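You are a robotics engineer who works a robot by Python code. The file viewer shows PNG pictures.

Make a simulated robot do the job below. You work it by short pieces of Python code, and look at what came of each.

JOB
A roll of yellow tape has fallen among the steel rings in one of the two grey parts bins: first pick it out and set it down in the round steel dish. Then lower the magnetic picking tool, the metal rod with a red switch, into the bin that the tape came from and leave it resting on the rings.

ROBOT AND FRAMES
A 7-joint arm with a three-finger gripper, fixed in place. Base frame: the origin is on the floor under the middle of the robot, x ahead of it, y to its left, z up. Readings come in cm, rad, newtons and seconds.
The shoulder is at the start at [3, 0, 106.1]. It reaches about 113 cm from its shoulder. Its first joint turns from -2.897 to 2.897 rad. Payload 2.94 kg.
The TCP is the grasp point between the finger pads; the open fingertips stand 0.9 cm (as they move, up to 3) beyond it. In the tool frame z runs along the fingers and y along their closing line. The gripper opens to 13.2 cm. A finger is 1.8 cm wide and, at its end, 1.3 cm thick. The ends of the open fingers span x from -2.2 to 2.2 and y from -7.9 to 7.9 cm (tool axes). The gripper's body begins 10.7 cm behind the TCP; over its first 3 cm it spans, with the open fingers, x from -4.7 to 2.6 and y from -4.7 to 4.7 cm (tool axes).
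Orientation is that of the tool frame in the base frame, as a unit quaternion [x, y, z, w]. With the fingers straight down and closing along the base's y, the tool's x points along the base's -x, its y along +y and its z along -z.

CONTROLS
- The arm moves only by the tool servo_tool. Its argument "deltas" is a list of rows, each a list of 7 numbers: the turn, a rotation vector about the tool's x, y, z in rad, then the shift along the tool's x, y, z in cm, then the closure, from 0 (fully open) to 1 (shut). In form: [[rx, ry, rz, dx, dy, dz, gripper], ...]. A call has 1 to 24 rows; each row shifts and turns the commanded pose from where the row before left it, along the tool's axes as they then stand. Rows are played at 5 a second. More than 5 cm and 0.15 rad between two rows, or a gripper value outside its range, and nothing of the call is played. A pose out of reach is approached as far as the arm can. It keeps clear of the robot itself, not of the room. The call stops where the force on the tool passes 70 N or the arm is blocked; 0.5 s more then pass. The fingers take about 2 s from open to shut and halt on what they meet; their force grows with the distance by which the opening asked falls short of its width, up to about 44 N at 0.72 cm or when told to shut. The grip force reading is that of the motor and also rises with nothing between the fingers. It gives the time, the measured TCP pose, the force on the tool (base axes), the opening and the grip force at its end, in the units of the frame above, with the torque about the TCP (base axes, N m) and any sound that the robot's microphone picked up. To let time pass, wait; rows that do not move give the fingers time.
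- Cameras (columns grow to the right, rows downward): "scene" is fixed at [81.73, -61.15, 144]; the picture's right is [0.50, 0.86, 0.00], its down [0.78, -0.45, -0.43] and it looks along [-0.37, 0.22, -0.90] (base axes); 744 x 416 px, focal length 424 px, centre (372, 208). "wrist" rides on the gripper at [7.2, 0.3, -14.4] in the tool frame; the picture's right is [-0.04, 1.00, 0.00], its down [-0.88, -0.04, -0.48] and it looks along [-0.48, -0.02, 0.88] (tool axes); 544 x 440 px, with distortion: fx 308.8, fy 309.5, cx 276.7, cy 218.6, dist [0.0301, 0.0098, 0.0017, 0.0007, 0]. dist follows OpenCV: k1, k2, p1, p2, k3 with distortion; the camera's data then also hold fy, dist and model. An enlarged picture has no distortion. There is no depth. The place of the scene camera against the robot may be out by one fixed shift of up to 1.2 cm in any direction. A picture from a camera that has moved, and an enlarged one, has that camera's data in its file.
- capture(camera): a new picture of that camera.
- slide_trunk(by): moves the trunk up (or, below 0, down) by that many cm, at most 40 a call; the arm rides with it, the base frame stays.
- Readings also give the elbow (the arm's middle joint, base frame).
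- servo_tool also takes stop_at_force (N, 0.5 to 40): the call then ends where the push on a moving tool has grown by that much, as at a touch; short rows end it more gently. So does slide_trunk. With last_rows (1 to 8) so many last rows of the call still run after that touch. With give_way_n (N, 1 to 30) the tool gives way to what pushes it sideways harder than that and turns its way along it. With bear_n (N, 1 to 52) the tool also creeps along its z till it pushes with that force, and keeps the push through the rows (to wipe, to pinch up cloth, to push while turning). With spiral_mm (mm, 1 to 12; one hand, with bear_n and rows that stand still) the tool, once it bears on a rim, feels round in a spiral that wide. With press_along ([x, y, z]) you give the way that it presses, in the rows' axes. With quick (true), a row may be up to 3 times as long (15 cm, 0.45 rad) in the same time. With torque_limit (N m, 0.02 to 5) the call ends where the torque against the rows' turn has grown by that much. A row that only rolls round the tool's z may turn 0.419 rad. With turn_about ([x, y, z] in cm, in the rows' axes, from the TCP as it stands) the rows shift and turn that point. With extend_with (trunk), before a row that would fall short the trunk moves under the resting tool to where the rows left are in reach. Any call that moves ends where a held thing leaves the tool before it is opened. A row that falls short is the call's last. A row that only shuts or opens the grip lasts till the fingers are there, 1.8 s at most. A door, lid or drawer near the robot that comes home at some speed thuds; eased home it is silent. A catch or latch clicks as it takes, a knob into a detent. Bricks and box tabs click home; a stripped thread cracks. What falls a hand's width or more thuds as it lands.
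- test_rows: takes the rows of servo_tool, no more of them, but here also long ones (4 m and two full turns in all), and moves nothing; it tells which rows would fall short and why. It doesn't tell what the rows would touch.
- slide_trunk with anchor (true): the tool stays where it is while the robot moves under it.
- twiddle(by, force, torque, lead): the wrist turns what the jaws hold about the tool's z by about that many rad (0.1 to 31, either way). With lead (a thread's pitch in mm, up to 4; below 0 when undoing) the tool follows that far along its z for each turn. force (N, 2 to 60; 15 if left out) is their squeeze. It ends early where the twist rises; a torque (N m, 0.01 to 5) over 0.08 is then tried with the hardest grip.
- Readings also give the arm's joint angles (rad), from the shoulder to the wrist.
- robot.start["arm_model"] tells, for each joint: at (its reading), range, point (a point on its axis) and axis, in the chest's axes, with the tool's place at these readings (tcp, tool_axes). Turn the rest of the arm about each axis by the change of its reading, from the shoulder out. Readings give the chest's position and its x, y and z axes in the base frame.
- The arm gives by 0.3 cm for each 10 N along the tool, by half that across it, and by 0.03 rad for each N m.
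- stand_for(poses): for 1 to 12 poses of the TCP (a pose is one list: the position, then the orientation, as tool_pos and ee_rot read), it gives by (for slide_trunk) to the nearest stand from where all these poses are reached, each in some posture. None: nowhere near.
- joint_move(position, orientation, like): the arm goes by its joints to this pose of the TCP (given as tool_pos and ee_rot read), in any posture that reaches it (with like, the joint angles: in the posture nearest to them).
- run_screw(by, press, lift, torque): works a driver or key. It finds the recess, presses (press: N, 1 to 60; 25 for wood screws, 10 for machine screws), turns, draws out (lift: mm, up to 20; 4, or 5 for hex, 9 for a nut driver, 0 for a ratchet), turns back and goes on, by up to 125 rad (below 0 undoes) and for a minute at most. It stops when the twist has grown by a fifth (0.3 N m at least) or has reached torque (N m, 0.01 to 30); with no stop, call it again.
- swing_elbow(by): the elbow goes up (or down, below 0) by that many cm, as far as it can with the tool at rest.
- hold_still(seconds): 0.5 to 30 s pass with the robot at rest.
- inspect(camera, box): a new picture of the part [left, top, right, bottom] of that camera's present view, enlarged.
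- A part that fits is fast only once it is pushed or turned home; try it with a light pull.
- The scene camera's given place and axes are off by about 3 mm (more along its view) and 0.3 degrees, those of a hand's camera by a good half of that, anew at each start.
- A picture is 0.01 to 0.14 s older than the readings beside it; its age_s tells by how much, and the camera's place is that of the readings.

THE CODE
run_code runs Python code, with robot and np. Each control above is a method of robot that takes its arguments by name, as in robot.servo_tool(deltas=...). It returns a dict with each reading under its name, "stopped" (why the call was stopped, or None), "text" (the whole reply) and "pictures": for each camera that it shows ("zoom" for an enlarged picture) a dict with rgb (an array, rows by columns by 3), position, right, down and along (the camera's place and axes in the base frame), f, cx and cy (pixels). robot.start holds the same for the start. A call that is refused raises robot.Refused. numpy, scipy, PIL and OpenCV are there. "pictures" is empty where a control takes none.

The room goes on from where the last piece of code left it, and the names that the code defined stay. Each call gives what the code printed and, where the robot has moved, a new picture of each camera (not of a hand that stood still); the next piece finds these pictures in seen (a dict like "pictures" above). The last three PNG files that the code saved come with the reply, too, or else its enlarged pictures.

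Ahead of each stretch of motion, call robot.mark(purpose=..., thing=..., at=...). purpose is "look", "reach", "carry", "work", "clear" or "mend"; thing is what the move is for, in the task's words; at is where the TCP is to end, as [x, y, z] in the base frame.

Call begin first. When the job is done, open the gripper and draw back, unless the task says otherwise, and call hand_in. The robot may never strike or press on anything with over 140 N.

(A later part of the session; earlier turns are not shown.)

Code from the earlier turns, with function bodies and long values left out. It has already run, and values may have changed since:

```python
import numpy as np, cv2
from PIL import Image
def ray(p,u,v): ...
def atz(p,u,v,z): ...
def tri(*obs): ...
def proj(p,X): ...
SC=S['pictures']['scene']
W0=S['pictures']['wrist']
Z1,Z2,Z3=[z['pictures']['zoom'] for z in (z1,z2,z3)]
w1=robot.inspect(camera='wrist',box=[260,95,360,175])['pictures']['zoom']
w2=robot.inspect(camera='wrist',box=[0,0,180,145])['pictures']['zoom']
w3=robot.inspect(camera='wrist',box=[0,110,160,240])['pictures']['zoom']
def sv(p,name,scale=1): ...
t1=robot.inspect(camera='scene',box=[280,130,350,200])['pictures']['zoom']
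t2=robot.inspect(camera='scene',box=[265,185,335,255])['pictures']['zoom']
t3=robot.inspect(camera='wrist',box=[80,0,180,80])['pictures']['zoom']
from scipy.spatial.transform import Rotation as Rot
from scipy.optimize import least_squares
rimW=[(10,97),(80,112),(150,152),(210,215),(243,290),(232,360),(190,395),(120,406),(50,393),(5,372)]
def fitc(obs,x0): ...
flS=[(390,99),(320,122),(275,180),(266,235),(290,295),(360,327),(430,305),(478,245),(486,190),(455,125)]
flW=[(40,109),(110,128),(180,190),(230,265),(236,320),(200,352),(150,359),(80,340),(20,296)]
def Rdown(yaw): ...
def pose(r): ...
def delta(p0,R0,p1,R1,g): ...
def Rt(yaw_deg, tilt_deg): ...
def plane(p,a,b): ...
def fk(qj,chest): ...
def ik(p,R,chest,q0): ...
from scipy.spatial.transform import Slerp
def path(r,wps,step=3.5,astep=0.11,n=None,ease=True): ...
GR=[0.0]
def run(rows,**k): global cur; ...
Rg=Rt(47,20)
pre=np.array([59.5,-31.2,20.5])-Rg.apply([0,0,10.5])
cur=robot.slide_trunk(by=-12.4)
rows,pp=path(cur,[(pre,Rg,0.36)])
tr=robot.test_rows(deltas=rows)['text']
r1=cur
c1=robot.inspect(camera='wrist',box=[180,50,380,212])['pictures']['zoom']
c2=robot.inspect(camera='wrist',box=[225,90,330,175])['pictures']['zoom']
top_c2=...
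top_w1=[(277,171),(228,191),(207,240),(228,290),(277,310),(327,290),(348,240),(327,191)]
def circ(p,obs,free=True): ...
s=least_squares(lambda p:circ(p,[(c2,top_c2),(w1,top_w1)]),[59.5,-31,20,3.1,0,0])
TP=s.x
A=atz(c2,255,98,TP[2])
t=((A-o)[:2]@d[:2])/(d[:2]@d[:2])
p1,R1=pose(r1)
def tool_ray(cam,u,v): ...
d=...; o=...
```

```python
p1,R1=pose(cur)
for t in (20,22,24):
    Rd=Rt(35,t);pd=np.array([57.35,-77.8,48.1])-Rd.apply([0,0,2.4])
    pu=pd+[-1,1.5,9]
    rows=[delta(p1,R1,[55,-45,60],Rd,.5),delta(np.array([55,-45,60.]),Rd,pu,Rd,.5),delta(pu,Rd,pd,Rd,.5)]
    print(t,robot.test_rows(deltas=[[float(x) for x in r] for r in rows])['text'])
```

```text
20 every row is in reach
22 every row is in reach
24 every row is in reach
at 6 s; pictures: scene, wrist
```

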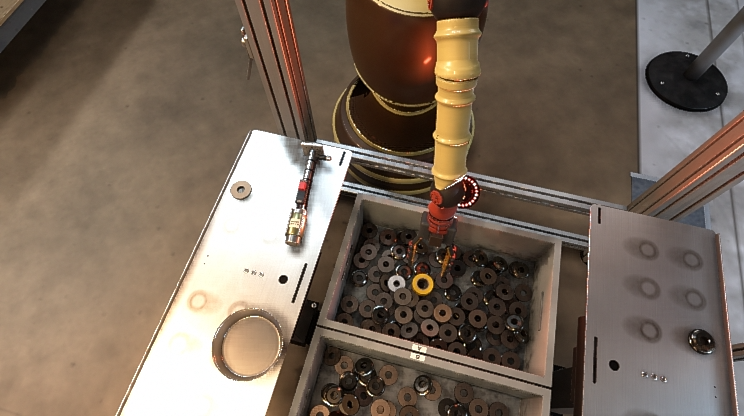

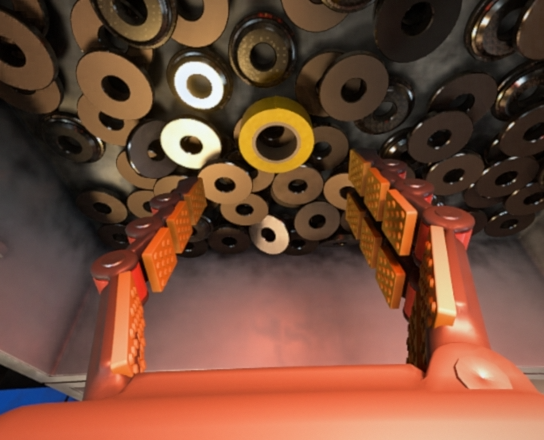

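```python
pg=np.array([59.62,-31.48,18.35])-Rg.apply([0,0,2.4])
robot.mark(purpose='reach',thing='roll of yellow tape',at=pg.tolist())
rows,pp=path(cur,[(pg,Rg,0.39)],n=8)
print(pg,robot.test_rows(deltas=rows)['text'])
run(rows)
d1=robot.inspect(camera='wrist',box=[170,110,380,280])['pictures']['zoom']
d2=robot.inspect(camera='scene',box=[385,240,465,310])['pictures']['zoom']
```

```text
[ 59.02 -30.92  20.61] every row is in reach
clock: 8.3
tool_pos: [59.27, -30.98, 20.82]
ee_rot: [0.362, 0.915, -0.059, 0.165]
ft_force: [1.3, -1.2, 5.6]
moment: [0.21, -0.24, -0.11]
gripper_width: 8.08
grip_force: 0.7
joint angles: [0.469, 1.248, 1.189, 0.234, -0.586, 0.15, 0.85]
elbow: [31.9, -14.72, 81.22]
joints allow a turn about the tool's z of: [2.269, -5.934]
trunk travel left (down, up): [-0.1, 53.9]
chest position: [0.34, -0.16, 93.77]
chest axes: [[1.0, -0.0001, -0.0045], [0.0001, 1.0, 0.0013], [0.0045, -0.0013, 1.0]]
at 8 s; pictures: scene, wrist, 069_zoom.png, 070_zoom.png
```

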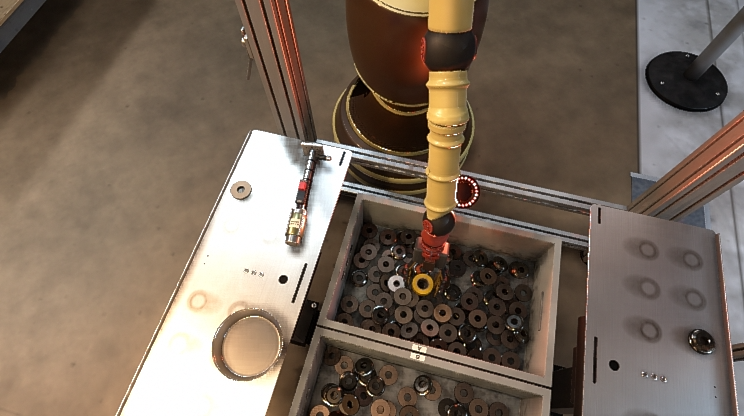

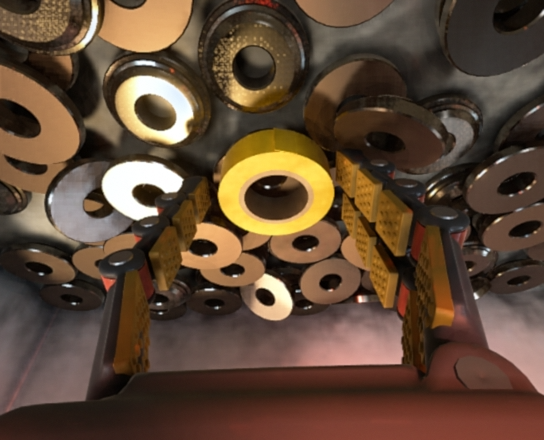

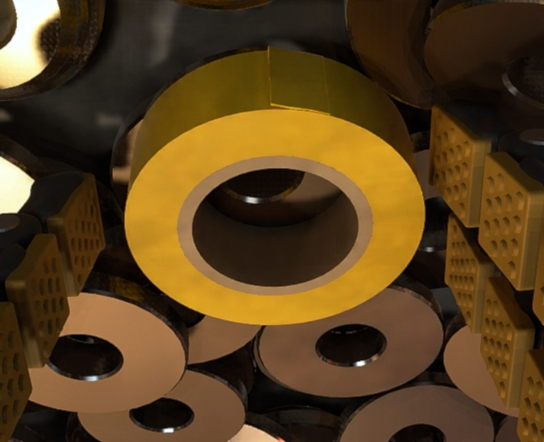

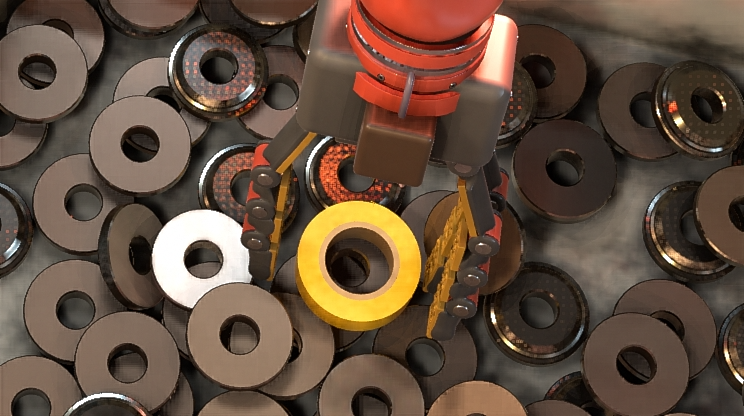

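```python
top_d1=[(272,109),(200,122),(145,163),(125,217),(148,275),(200,311),(272,324),(350,309),(405,268),(425,212),(400,158),(345,119)]
s=least_squares(lambda p:circ(p,[(c2,top_c2),(w1,top_w1),(d1,top_d1)]),[59.5,-31,20,3.1,0,0]);print(s.x,np.std(s.fun))
p1,R1=pose(cur)
print('tape top in tool',R1.inv().apply(s.x[:3]-p1))
for n,(u,v),x in [('thumb near corner',(94,174),0.9),('thumb far',(104,246),-0.9),('finger near corner',(433,106),2.2),('finger far corner',(430,182),0.4),('f2 near',(447,214),-0.4),('f2 far',(444,275),-2.2)]:
    o,d=tool_ray(d1,u,v);X=o+d*(x-o[0])/d[0];print(n,X,p1+R1.apply(X))
```

```text
[ 59.61 -31.41  19.48   3.16  -0.05   0.01] 0.11512739296522914
tape top in tool [-0.04 -0.1   1.45]
thumb near corner [ 0.9  -4.    2.61] [ 56.6  -33.92  18.02]
thumb far [-0.9  -4.04  2.61] [ 57.81 -35.1   18.63]
finger near corner [2.2  3.5  2.41] [ 60.78 -27.55  17.84]
finger far corner [0.4  3.56 2.58] [ 62.1  -28.71  18.3 ]
f2 near [-0.4   3.99  2.57] [ 62.93 -28.91  18.59]
f2 far [-2.2   4.09  2.95] [ 64.33 -30.08  18.85]
at 8 s; pictures: none, as the robot has not moved
```

```python
run([[0,0,0,0,0,0,0.57]])
d3=robot.inspect(camera='wrist',box=[170,110,380,280])['pictures']['zoom']
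d4=robot.inspect(camera='scene',box=[385,240,465,310])['pictures']['zoom']
```

```text
clock: 9.7
tool_pos: [59.24, -30.94, 20.77]
ee_rot: [0.363, 0.915, -0.061, 0.164]
ft_force: [-0.2, 0.3, 9.4]
mean force: [0.22, -0.64, 7.38]
moment: [0.12, -0.07, -0.03]
gripper_width: 6.16
grip_force: 21.1
joint angles: [0.466, 1.248, 1.196, 0.222, -0.593, 0.162, 0.86]
elbow: [32.04, -14.51, 80.96]
joints allow a turn about the tool's z of: [2.269, -5.934]
trunk travel left (down, up): [-0.1, 53.9]
chest position: [0.3, -0.13, 93.77]
chest axes: [[1.0, 0.0, -0.0042], [0.0, 1.0, 0.001], [0.0042, -0.001, 1.0]]
at 10 s; pictures: scene, wrist, 073_zoom.png, 074_zoom.png
```

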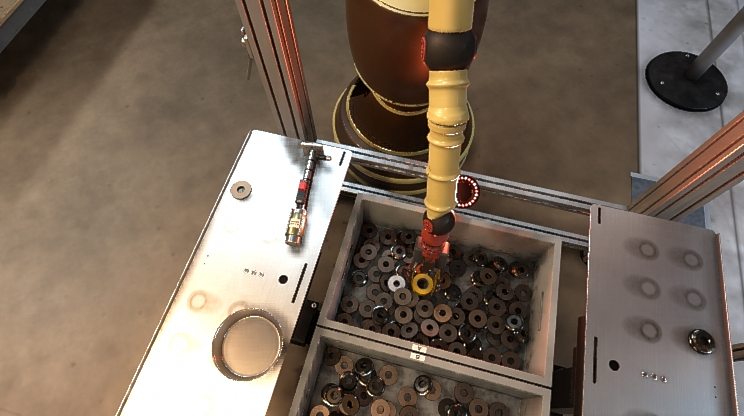

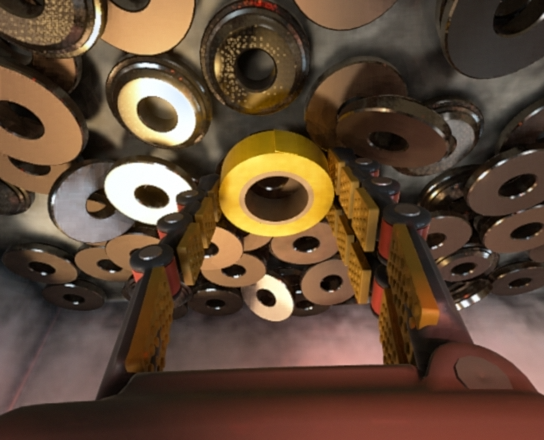

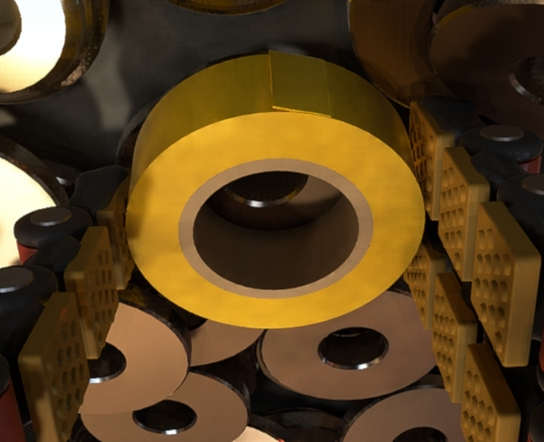

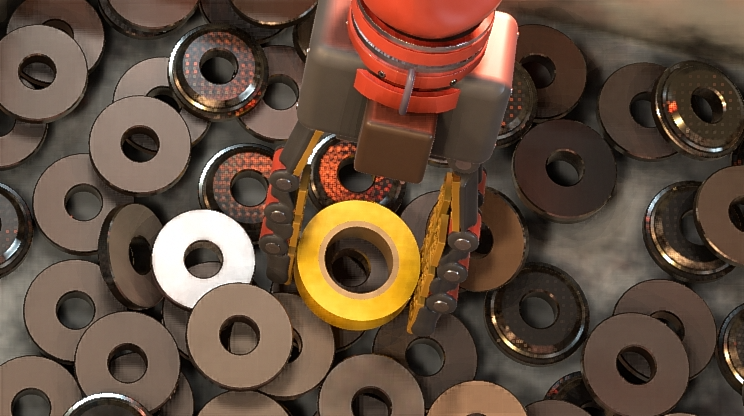

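```python
Rd=Rt(35,20)
pd=np.array([57.35,-77.8,48.1])-Rd.apply([0,0,2.4])
pu=pd+[0,0,7]
robot.mark(purpose='carry',thing='roll of yellow tape',at=pd.tolist())
rows,pp=path(cur,[([58.8,-30.9,31],Rg,.57),([57.5,-41,50.5],Rt(43,20),.57),([56.8,-60,59.5],Rt(38,20),.57),(pu,Rd,.57)],n=24)
tr=robot.test_rows(deltas=rows)['text'];print(tr,pp[::3])
if 'every row' in tr:
    run(rows)
    W2=robot.capture(camera='wrist')['pictures']['wrist']
    e1=robot.inspect(camera='wrist',box=[140,70,410,290])['pictures']['zoom']
    e2=robot.inspect(camera='scene',box=[170,280,320,400])['pictures']['zoom']
```

```text
every row is in reach [[ 59.24 -30.94  20.77]
 [ 58.95 -30.9   27.8 ]
 [ 58.45 -32.07  37.01]
 [ 57.84 -36.96  45.89]
 [ 57.37 -43.07  52.28]
 [ 56.97 -51.53  57.43]
 [ 56.8  -60.84  59.5 ]
 [ 56.82 -70.08  59.04]
 [ 56.88 -77.13  57.36]]
clock: 15.7
tool_pos: [57.08, -76.84, 57.35]
ee_rot: [0.451, 0.876, -0.085, 0.151]
ft_force: [0.3, -0.3, 0.4]
moment: [-0.01, -0.03, 0.0]
gripper_width: 6.16
grip_force: 21.2
joint angles: [0.956, 1.354, 0.274, 0.278, -0.012, 0.88, 0.0]
elbow: [28.26, -35.94, 92.7]
joints allow a turn about the tool's z of: [2.967, -2.967]
trunk travel left (down, up): [-0.1, 53.9]
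chest position: [0.41, -0.48, 93.3]
chest axes: [[1.0, 0.0, -0.0046], [0.0, 1.0, 0.0049], [0.0046, -0.0049, 1.0]]
at 16 s; pictures: scene, wrist, 079_zoom.png, 080_zoom.png
```

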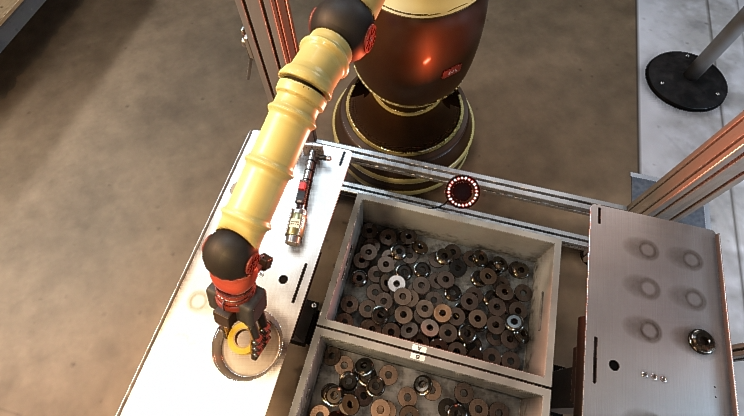

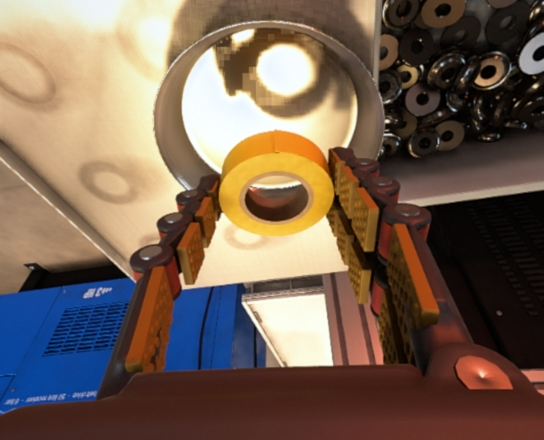

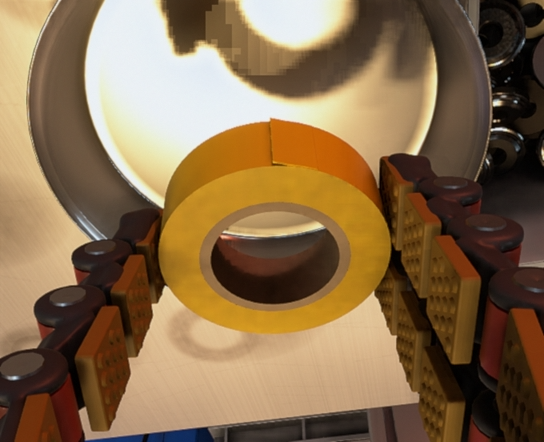

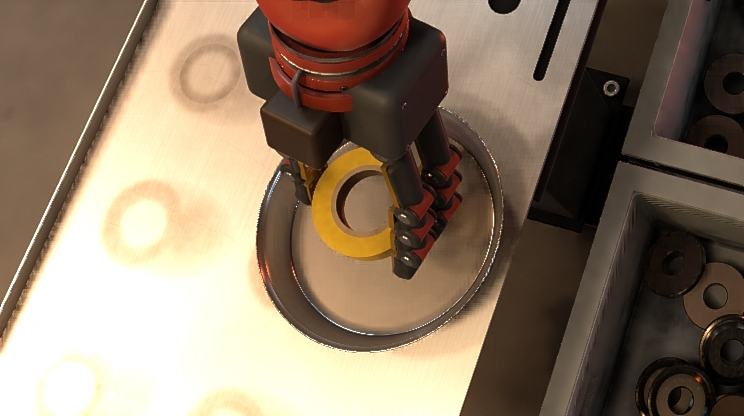

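```python
rimE=[(45,5),(30,60),(28,110),(38,170),(60,225),(472,20),(487,70),(491,120),(484,170)]
rimW2=[(271,21),(220,29),(180,56),(330,35),(365,66)]
print('rim',fitc([(w3,rimW),(e1,rimE),(W2,rimW2)],[58,-78,51,7]))
flE=[(97,10),(85,70),(92,130),(120,180),(155,210),(425,15),(438,70),(432,125)]
print('floor',fitc([(w3,flW),(e1,flE)],[58,-78,48,7]), fitc([(Z3,flS),(e1,flE)],[58,-78,48,7]))
e3=robot.inspect(camera='wrist',box=[140,0,400,210])['pictures']['zoom']
```

```text
rim (array([ 56.84, -77.71,  51.56,   7.41]), np.float64(0.09196348648179523))
floor (array([ 56.45, -76.89,  50.32,   5.74]), np.float64(0.26162314822161153)) (array([ 57.12, -77.59,  48.23,   6.35]), np.float64(0.325453232062558))
at 16 s; pictures: 082_zoom.png
```

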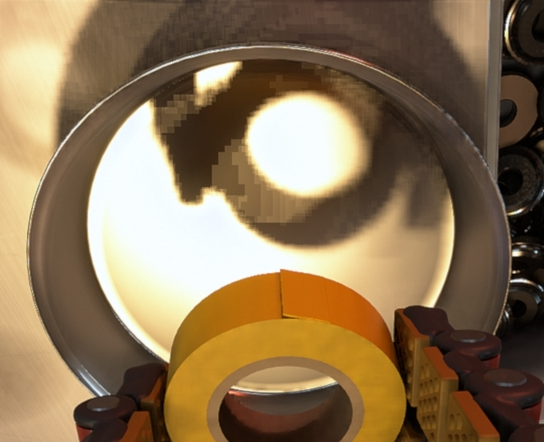

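```python
pd=np.array([56.55,-77.2,49.9])
robot.mark(purpose='carry',thing='roll of yellow tape',at=[56.55,-77.2,50.6])
rows,pp=path(cur,[([56.6,-77.15,53.5],Rd,.57),(pd,Rd,.57)],n=16,ease=False)
tr=robot.test_rows(deltas=rows)['text'];print(tr)
if 'every row' in tr:
    run(rows,stop_at_force=4)
    e4=robot.inspect(camera='scene',box=[190,290,310,400])['pictures']['zoom']
```

```text
every row is in reach
clock: 18.9
tool_pos: [56.68, -77.48, 51.85]
ee_rot: [0.454, 0.874, -0.079, 0.156]
ft_force: [0.0, -0.8, 1.8]
moment: [0.07, -0.04, 0.01]
gripper_width: 6.16
grip_force: 21.4
joint angles: [0.967, 1.557, 0.08, 0.297, 0.009, 0.852, -0.01]
elbow: [27.89, -36.54, 88.47]
joints allow a turn about the tool's z of: [2.967, -2.967]
trunk travel left (down, up): [0.2, 54.2]
chest position: [0.5, -0.45, 93.64]
chest axes: [[1.0, 0.0, -0.0043], [0.0, 1.0, 0.0047], [0.0043, -0.0047, 1.0]]
stopped in row 14: the force on the tool changed by as much as was asked; the commanded pose now lies on the row's line, as far along as the tool got
at 19 s; pictures: scene, wrist, 085_zoom.png
```

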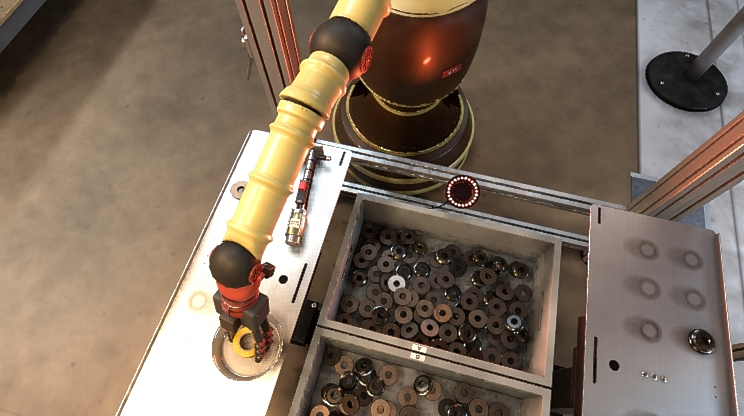

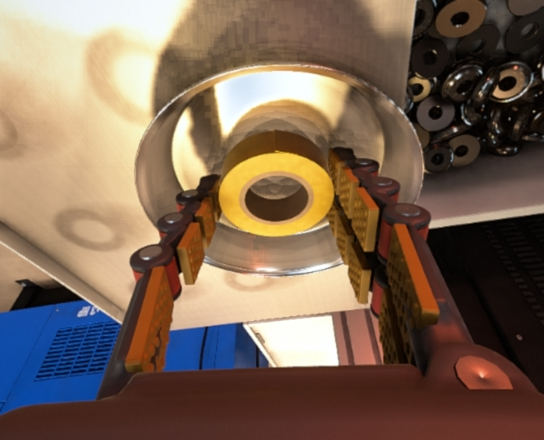

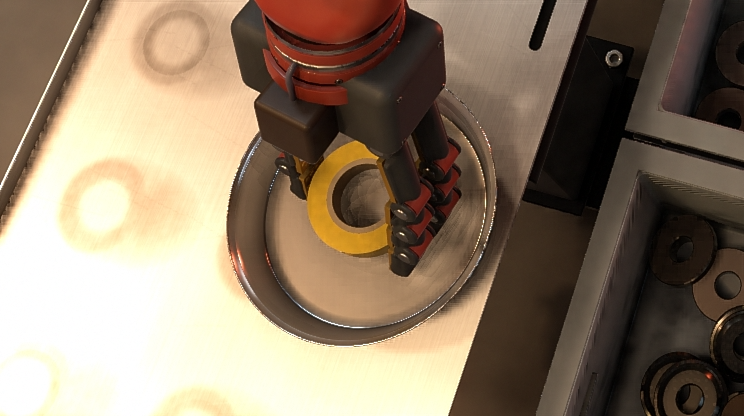

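```python
p1,R1=pose(cur)
robot.mark(purpose='clear',thing='roll of yellow tape',at=(p1+[-0.6,0.9,7]).tolist())
run([[0,0,0,0,0,0,0.43]])
Rm=Rt(52,0)
pm=np.array([36.7,-56.3,61.5])
rows,pp=path(cur,[(p1+[-0.6,0.9,6.5],Rd,.43),([48,-68,62.5],Rt(42,11),.43),(pm,Rm,.43)],n=16)
tr=robot.test_rows(deltas=rows)['text'];print(tr,pp[::2])
if 'every row' in tr:
    robot.mark(purpose='reach',thing='magnetic picking tool',at=pm.tolist())
    run(rows)
    f1=robot.inspect(camera='scene',box=[190,290,310,400])['pictures']['zoom']
    f2=robot.inspect(camera='wrist',box=[140,0,410,220])['pictures']['zoom']
```

```text
clock: 20.4
tool_pos: [56.53, -77.2, 51.96]
ee_rot: [0.455, 0.874, -0.079, 0.155]
ft_force: [-0.2, -1.5, 0.2]
mean force: [-0.06, -0.21, 1.81]
moment: [0.01, -0.01, 0.04]
gripper_width: 7.57
grip_force: 0.0
joint angles: [0.967, 1.529, 0.105, 0.312, 0.009, 0.838, -0.012]
elbow: [28.38, -36.42, 89.19]
joints allow a turn about the tool's z of: [2.967, -2.967]
trunk travel left (down, up): [0.2, 54.2]
chest position: [0.52, -0.47, 93.64]
chest axes: [[1.0, 0.0, -0.0045], [0.0, 1.0, 0.0049], [0.0045, -0.0049, 1.0]]
every row is in reach [[ 56.53 -77.2   51.96]
 [ 56.42 -77.04  55.41]
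 [ 55.77 -76.21  59.07]
 [ 52.87 -73.11  61.26]
 [ 48.94 -68.99  62.44]
 [ 45.59 -65.48  62.49]
 [ 42.23 -61.99  62.36]
 [ 38.8  -58.45  61.95]
 [ 36.7  -56.3   61.5 ]]
clock: 24.7
tool_pos: [36.83, -56.34, 61.43]
ee_rot: [0.327, 0.945, 0.0, 0.0]
ft_force: [0.0, 0.0, -0.2]
moment: [-0.01, -0.01, 0.01]
gripper_width: 7.57
grip_force: 0.0
joint angles: [1.03, 0.552, 0.67, 1.173, 0.0, 0.742, -0.361]
elbow: [20.45, -29.12, 116.31]
joints allow a turn about the tool's z of: [3.316, -2.618]
trunk travel left (down, up): [0.2, 54.2]
chest position: [0.36, -0.35, 93.24]
chest axes: [[1.0, 0.0, -0.0033], [0.0, 1.0, 0.0037], [0.0033, -0.0037, 1.0]]
at 25 s; pictures: scene, wrist, 090_zoom.png, 091_zoom.png
```

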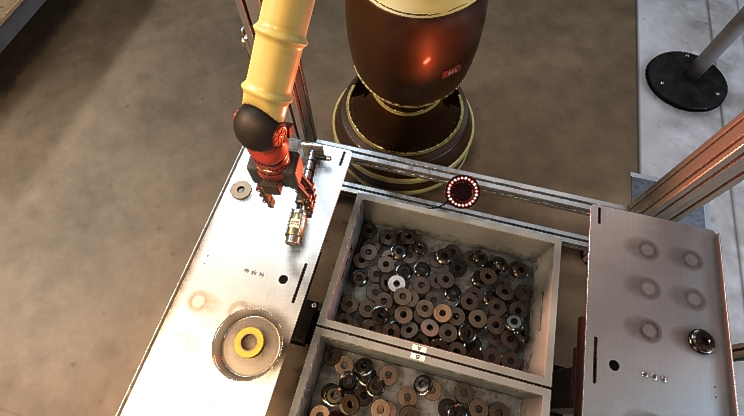

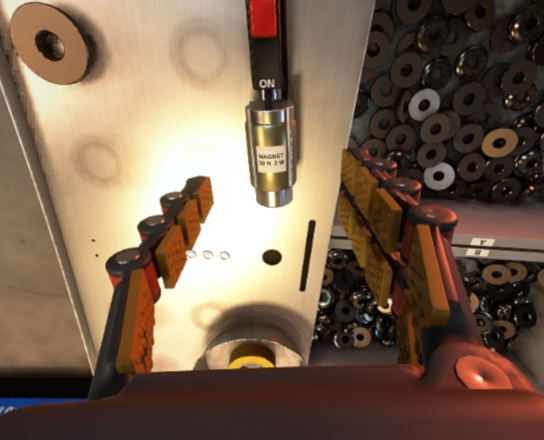

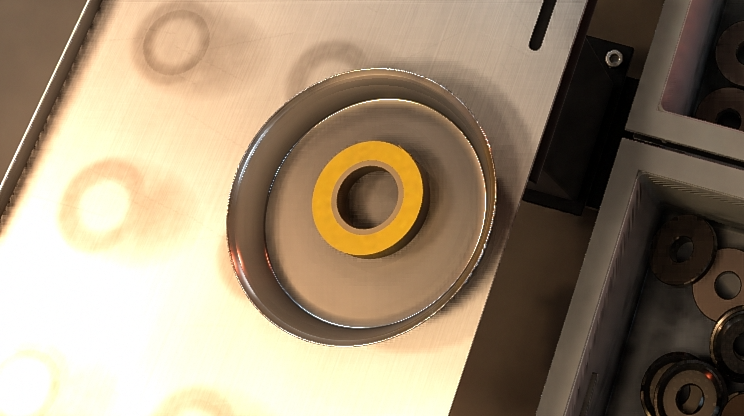

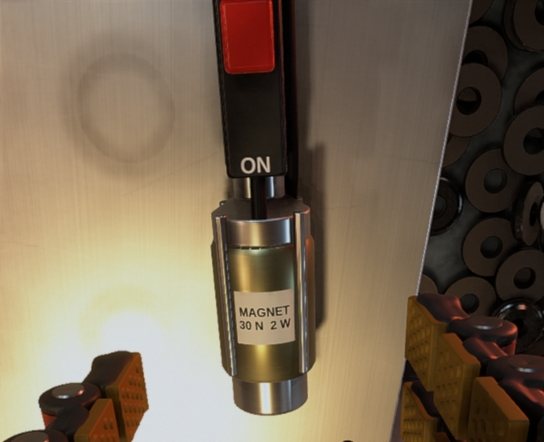

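```python
W3=seen['wrist'];r3=cur
g1=robot.inspect(camera='wrist',box=[200,85,345,215])['pictures']['zoom']
g2=robot.inspect(camera='scene',box=[320,190,570,380])['pictures']['zoom']
g3=robot.inspect(camera='wrist',box=[220,200,330,300])['pictures']['zoom']
print('label',[ (tri((f2,*a),(t2,*b)),tri((f2,*a),(t3,*c))) for a,b,c in [((234,292),(317,199),(200,51)),((291,290),(375,203),(303,125)),((293,341),(366,253),(265,220)),((238,344),(307,248),(163,146))]])
print('ON',tri((f2,255.5,165),(t2,368,96)))
print('hole',tri((W3,272,257),(SC,283,279.3)),tri((W3,272,257),(w2,283,324.5)))
```

```text
label [((array([ 35.69, -57.14,  50.99]), [0.21, 0.21]), (array([ 35.53, -57.22,  51.7 ]), [0.05, 0.05])), ((array([ 37.09, -55.27,  51.12]), [0.27, 0.27]), (array([ 36.94, -55.48,  51.52]), [0.02, 0.02])), ((array([ 38.82, -56.56,  51.03]), [0.3, 0.3]), (array([ 38.65, -56.82,  51.38]), [0.04, 0.04])), ((array([ 37.43, -58.45,  51.03]), [0.25, 0.25]), (array([ 37.2 , -58.52,  51.69]), [0.03, 0.03]))]
ON (array([ 32.71, -53.35,  51.26]), [0.21, 0.21])
hole (array([ 46.91, -65.29,  46.9 ]), [0.21, 0.21]) (array([ 46.57, -65.33,  47.52]), [0.13, 0.13])
at 25 s; pictures: 093_zoom.png, 094_zoom.png, 095_zoom.png
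```

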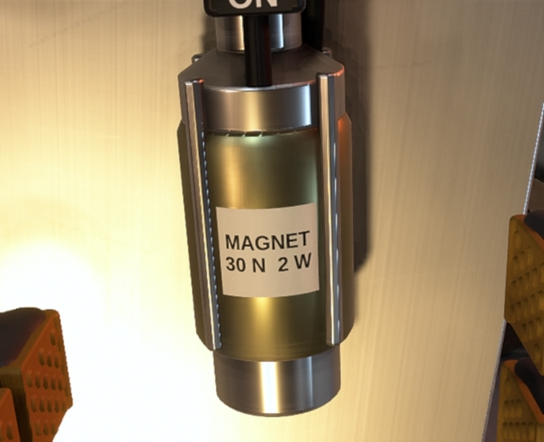

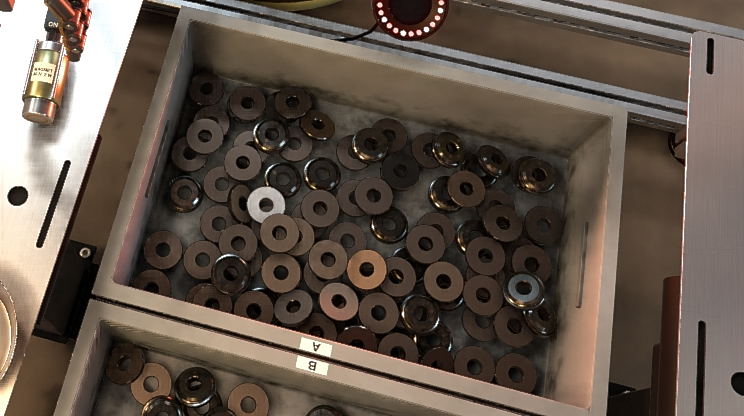

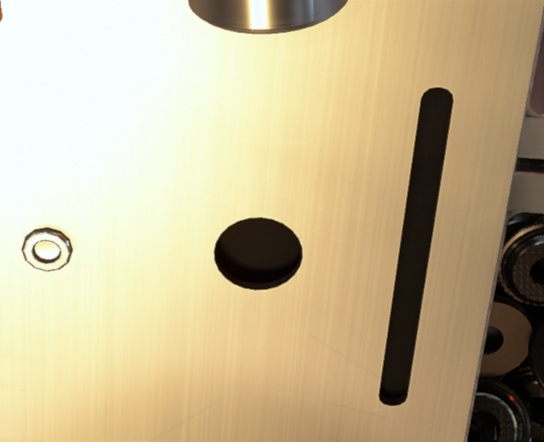

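```python
za=49.7
L1,Rr1,L2,Rr2=[atz(g1,u,v,za) for u,v in [(178,135),(352,130),(196,332),(354,332)]]
print(L1,Rr1,L2,Rr2,np.linalg.norm(L1-Rr1),np.linalg.norm(L2-Rr2))
A1=(L1+Rr1)/2;A2=(L2+Rr2)/2;print(A1,A2,np.degrees(np.arctan2(*(A2-A1)[[1,0]])))
print('cap start top',atz(g1,260,86,51.7),'green start top',atz(g1,262,131,51.8),'green end top',atz(g1,275,361,51.8),'pole end',atz(g1,278,416,51.3))
print('red',atz(f2,247,35,52.6), 'box end',atz(f2,256,177,51.9))
print('scene: rod at plate',atz(t1,357,130,50.2),'rod at switch',atz(t1,324,295,50.0), 'face',atz(t2,326,350,49.5))
```

```text
[ 33.89 -57.12  49.7 ] [ 36.55 -53.85  49.7 ] [ 37.92 -60.28  49.7 ] [ 40.65 -57.1   49.7 ] 4.215443052890338 4.193872532164685
[ 35.22 -55.49  49.7 ] [ 39.28 -58.69  49.7 ] -38.24223223334576
cap start top [ 34.12 -54.62  51.7 ] green start top [ 34.86 -55.2   51.8 ] green end top [ 39.24 -58.63  51.8 ] pole end [ 40.62 -59.73  51.3 ]
red [ 29.61 -51.16  52.6 ] box end [ 32.93 -53.75  51.9 ]
scene: rod at plate [ 20.96 -43.74  50.2 ] rod at switch [ 27.58 -48.69  50.  ] face [ 41.21 -59.43  49.5 ]
at 25 s; pictures: none, as the robot has not moved
```

```python
Rm=Rt(51.8,0)
pgm=np.array([36.4,-56.42,51.3])
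robot.mark(purpose='reach',thing='magnetic picking tool',at=pgm.tolist())
rows,pp=path(cur,[(pgm,Rm,0.5)],n=8)
tr=robot.test_rows(deltas=rows)['text'];print(tr)
run(rows)
if np.linalg.norm(cur['ft_force'])<3.5 and np.linalg.norm(np.array(cur['tool_pos'])-pgm)<0.5:
    run([[0,0,0,0,0,0,0.78]])
h1=robot.inspect(camera='wrist',box=[150,60,400,280])['pictures']['zoom']
h2=robot.inspect(camera='scene',box=[240,130,370,260])['pictures']['zoom']
```

```text
every row is in reach
clock: 27.3
tool_pos: [36.26, -56.29, 51.45]
ee_rot: [0.323, 0.946, 0.002, 0.001]
ft_force: [-0.1, -0.2, -0.4]
moment: [0.04, 0.0, 0.0]
gripper_width: 6.72
grip_force: 2.0
joint angles: [1.038, 0.717, 0.7, 1.094, 0.01, 0.627, -0.387]
elbow: [21.75, -32.57, 109.52]
joints allow a turn about the tool's z of: [3.316, -2.618]
trunk travel left (down, up): [0.2, 54.2]
chest position: [0.36, -0.36, 93.25]
chest axes: [[1.0, 0.0, -0.0033], [0.0, 1.0, 0.0039], [0.0033, -0.0039, 1.0]]
clock: 28.2
tool_pos: [36.22, -56.31, 51.45]
ee_rot: [0.328, 0.945, 0.003, 0.0]
ft_force: [-0.8, -0.5, 0.4]
mean force: [-0.29, -0.37, 0.12]
moment: [-0.07, -0.08, 0.04]
gripper_width: 4.27
grip_force: 36.7
joint angles: [1.04, 0.719, 0.7, 1.094, 0.009, 0.628, -0.379]
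elbow: [21.75, -32.57, 109.52]
joints allow a turn about the tool's z of: [3.316, -2.618]
trunk travel left (down, up): [0.2, 54.2]
chest position: [0.35, -0.36, 93.25]
chest axes: [[1.0, 0.0, -0.0032], [0.0, 1.0, 0.0039], [0.0032, -0.0039, 1.0]]
at 28 s; pictures: scene, wrist, 099_zoom.png, 100_zoom.png
```

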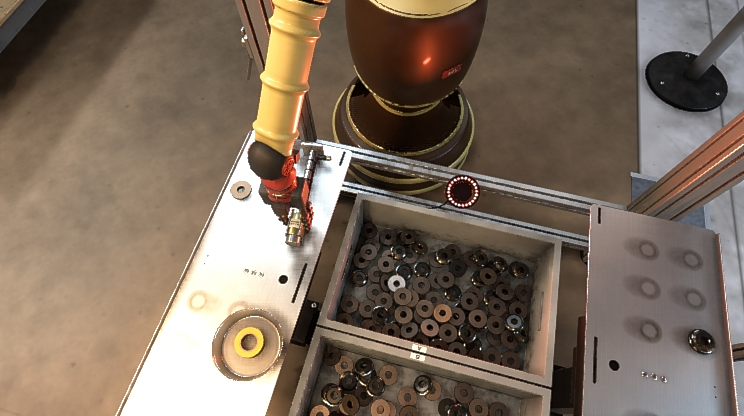

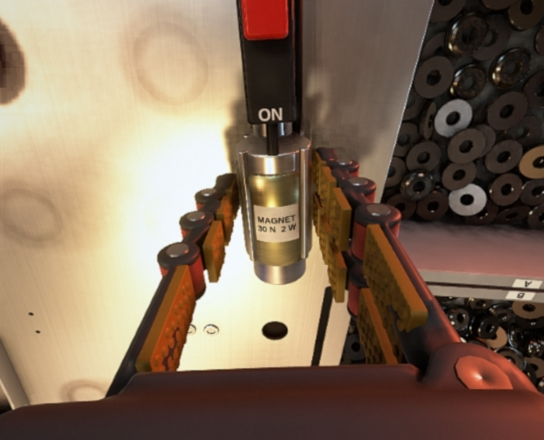

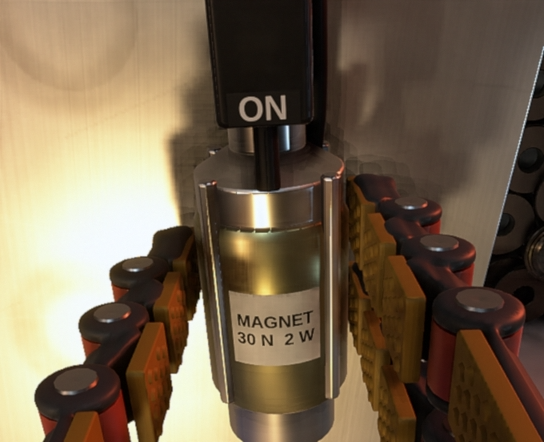

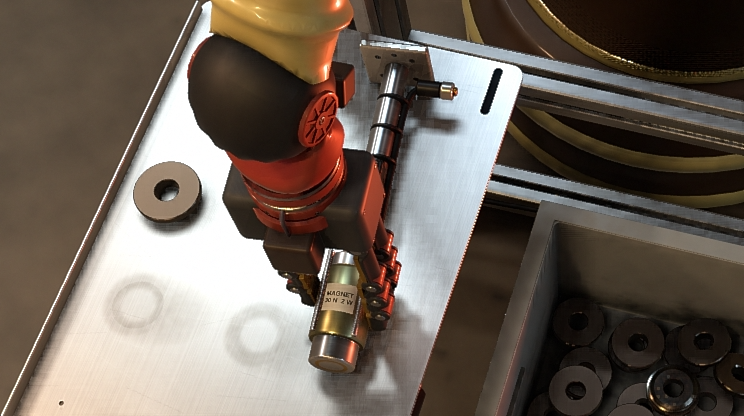

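```python
r4=cur
k1=robot.inspect(camera='scene',box=[345,245,525,346])['pictures']['zoom']
k2=robot.inspect(camera='wrist',box=[390,70,544,225])['pictures']['zoom']
sv(k1,'k1.png',2);sv(k2,'k2.png',2)
im=Image.fromarray(W0['rgb'].astype(np.uint8)).crop((220,80,420,250)).resize((1200,1020),Image.LANCZOS);im.save('w0c.png')
```

```text
at 28 s; pictures: k1.png, k2.png, w0c.png
```

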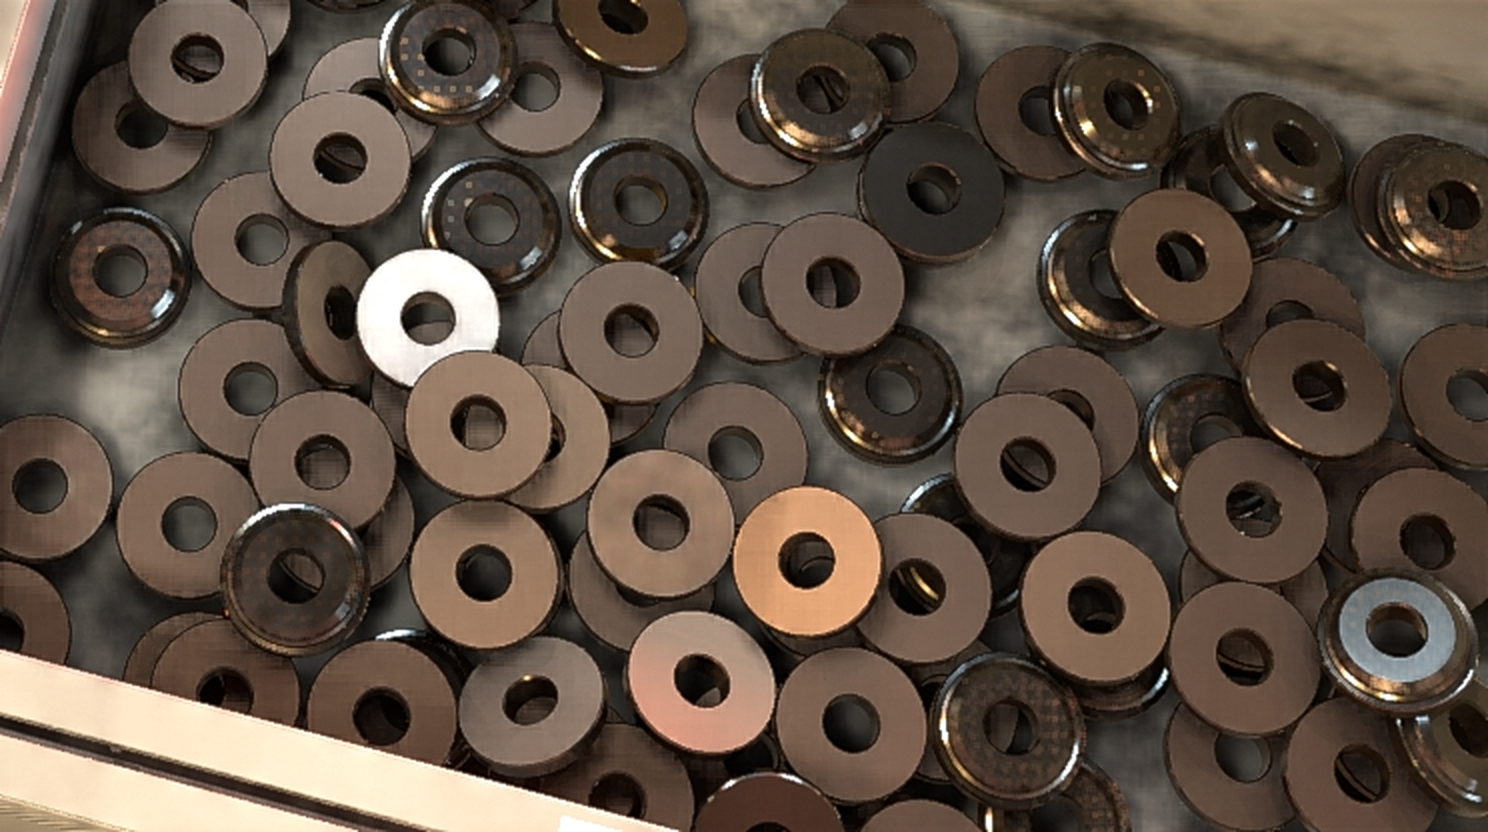

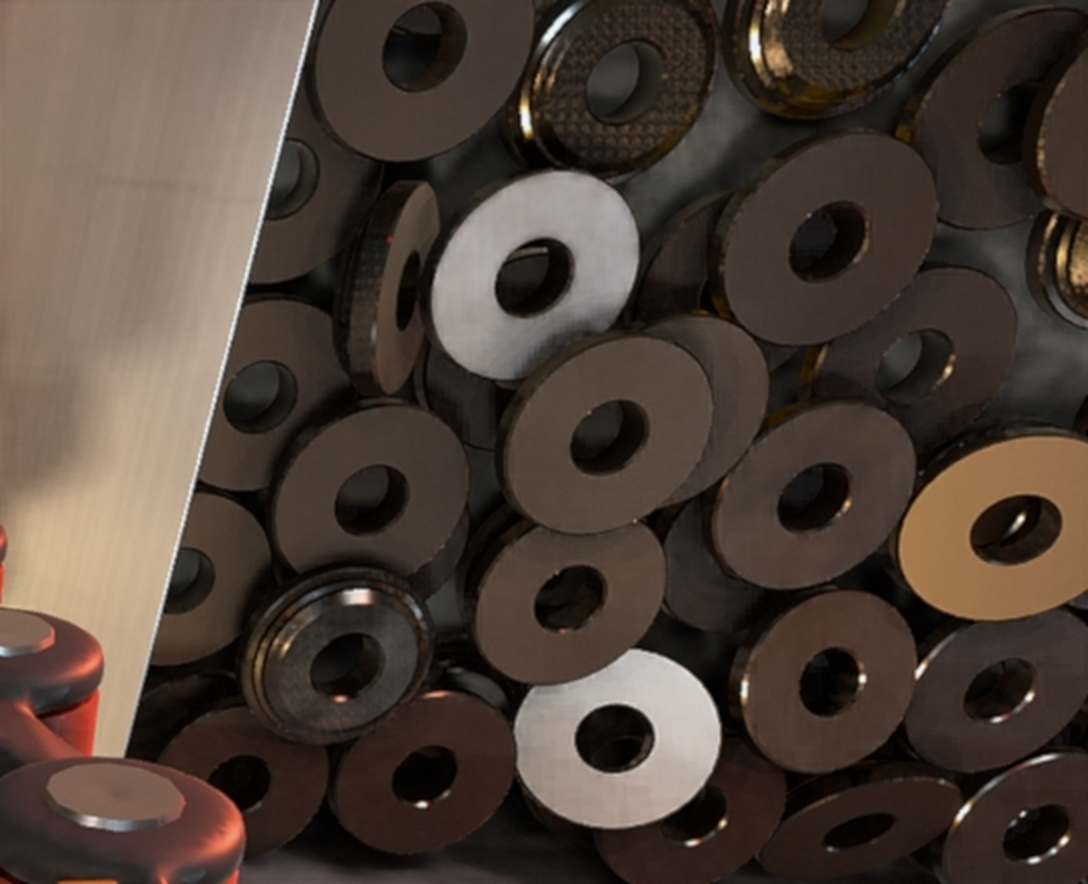

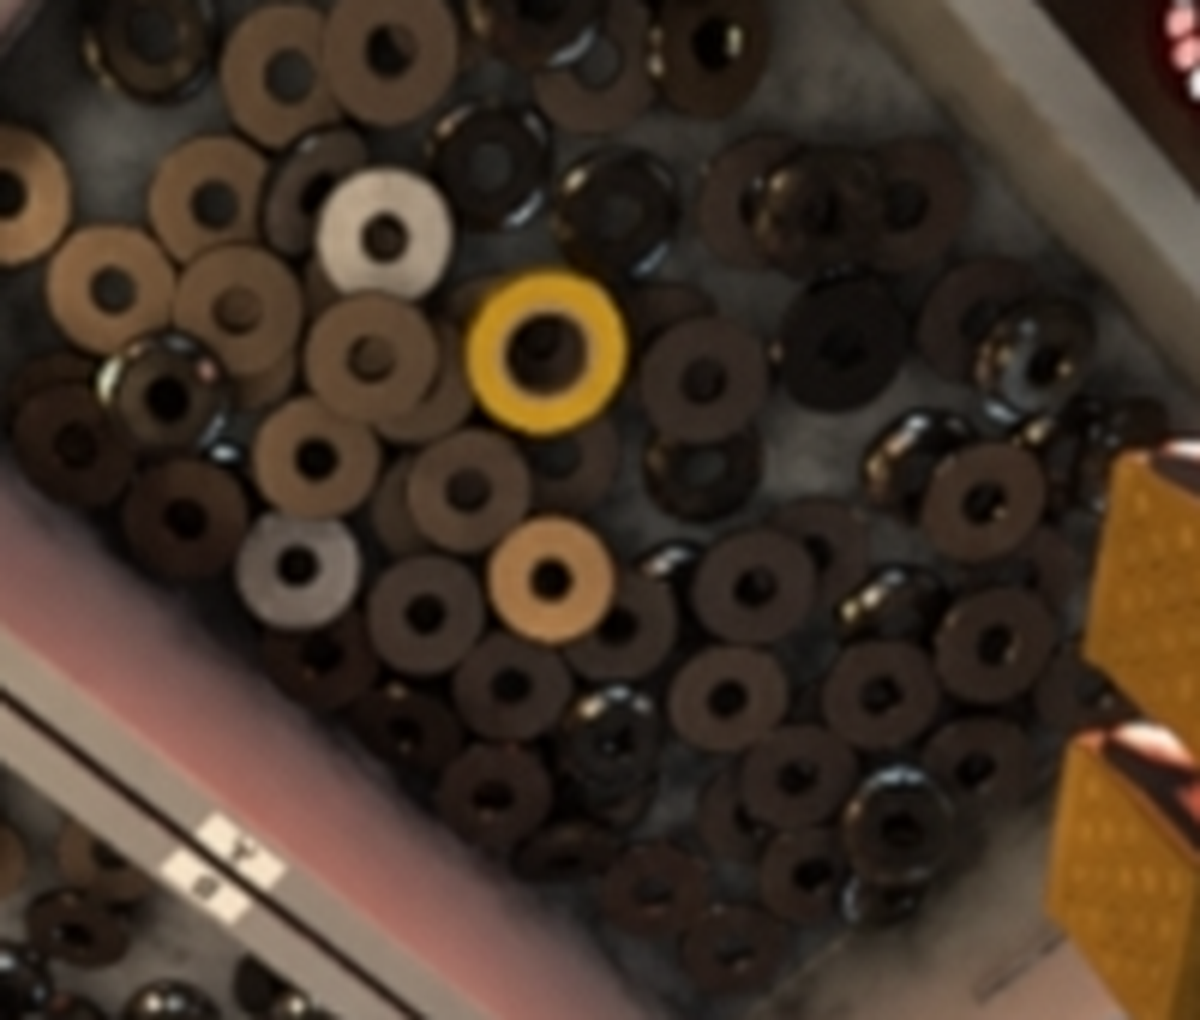

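```python
print('rings',tri((k1,631/2,330/2),(k2,828/2,240/2)),tri((k1,1181/2,258/2),(W0,220+985/6,80+503/6)),tri((k1,833/2,283/2),(W0,220+705/6,80+380/6)),tri((k1,1027/2,464/2),(W0,220+755/6,80+587/6)))
robot.mark(purpose='carry',thing='magnetic picking tool',at=[59.7,-31.0,21.2])
p1,R1=pose(cur)
GR[0]=0.9
rows,pp=path(cur,[(p1+[0.3,0.3,5],Rm,0.9)],n=5)
run(rows)
h3=robot.inspect(camera='scene',box=[240,120,370,250])['pictures']['zoom']
```

```text
rings (array([ 59.34, -30.89,  17.22]), [0.22, 0.22]) (array([ 67.36, -12.04,  17.7 ]), [0.39, 0.39]) (array([ 61.53, -24.09,  17.88]), [0.68, 0.68]) (array([ 70.7 , -21.66,  17.96]), [0.46, 0.46])
clock: 29.8
tool_pos: [36.62, -55.99, 56.36]
ee_rot: [0.327, 0.945, -0.003, 0.001]
ft_force: [-0.3, 0.1, -7.0]
moment: [-0.24, -0.34, -0.03]
gripper_width: 4.26
grip_force: 44.1
joint angles: [1.031, 0.621, 0.693, 1.154, -0.002, 0.665, -0.363]
elbow: [21.14, -30.86, 113.44]
joints allow a turn about the tool's z of: [3.316, -2.618]
trunk travel left (down, up): [0.2, 54.2]
chest position: [0.42, -0.43, 93.29]
chest axes: [[1.0, 0.0, -0.0038], [0.0, 1.0, 0.0045], [0.0038, -0.0045, 1.0]]
at 30 s; pictures: scene, wrist, 105_zoom.png
```

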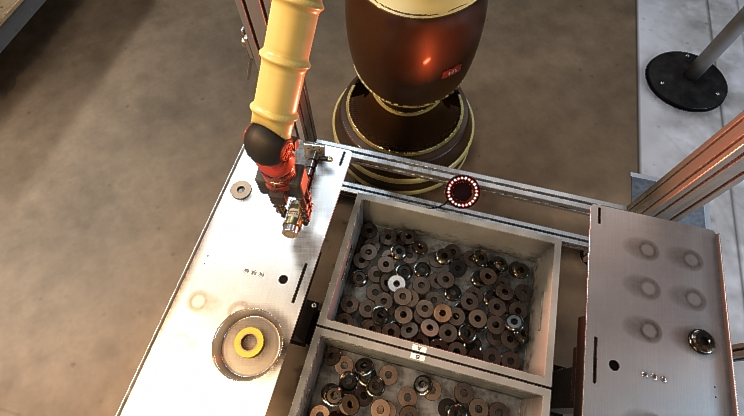

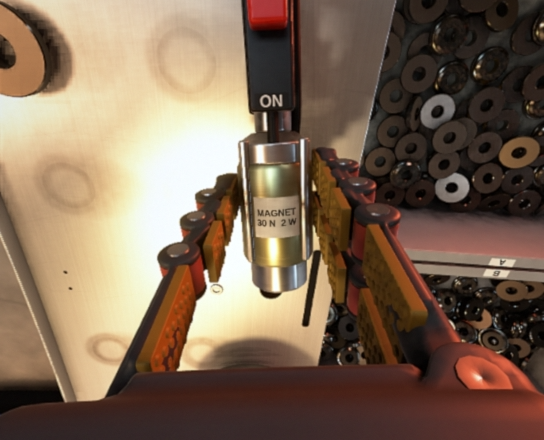

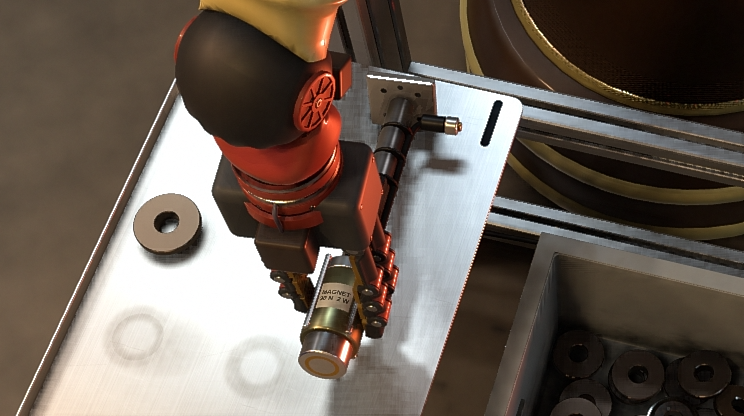

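```python
robot.mark(purpose='mend',thing='magnetic picking tool',at=[36.3,-56.3,51.5])
rows,pp=path(cur,[([36.3,-56.3,51.45],Rm,0.9)],n=7)
run(rows)
m1=robot.inspect(camera='wrist',box=[170,0,380,170])['pictures']['zoom']
m2=robot.inspect(camera='scene',box=[240,130,370,260])['pictures']['zoom']
```

```text
clock: 31.5
tool_pos: [36.28, -56.3, 51.52]
ee_rot: [0.326, 0.945, 0.006, -0.012]
ft_force: [1.2, -0.5, -3.4]
moment: [0.34, 0.26, -0.18]
gripper_width: 4.26
grip_force: 43.5
joint angles: [1.037, 0.731, 0.682, 1.086, -0.007, 0.661, -0.367]
elbow: [22.05, -32.18, 109.33]
joints allow a turn about the tool's z of: [3.316, -2.618]
trunk travel left (down, up): [0.2, 54.2]
chest position: [0.41, -0.41, 93.29]
chest axes: [[1.0, 0.0, -0.0036], [0.0, 1.0, 0.0043], [0.0036, -0.0043, 1.0]]
at 32 s; pictures: scene, wrist, 108_zoom.png, 109_zoom.png
```

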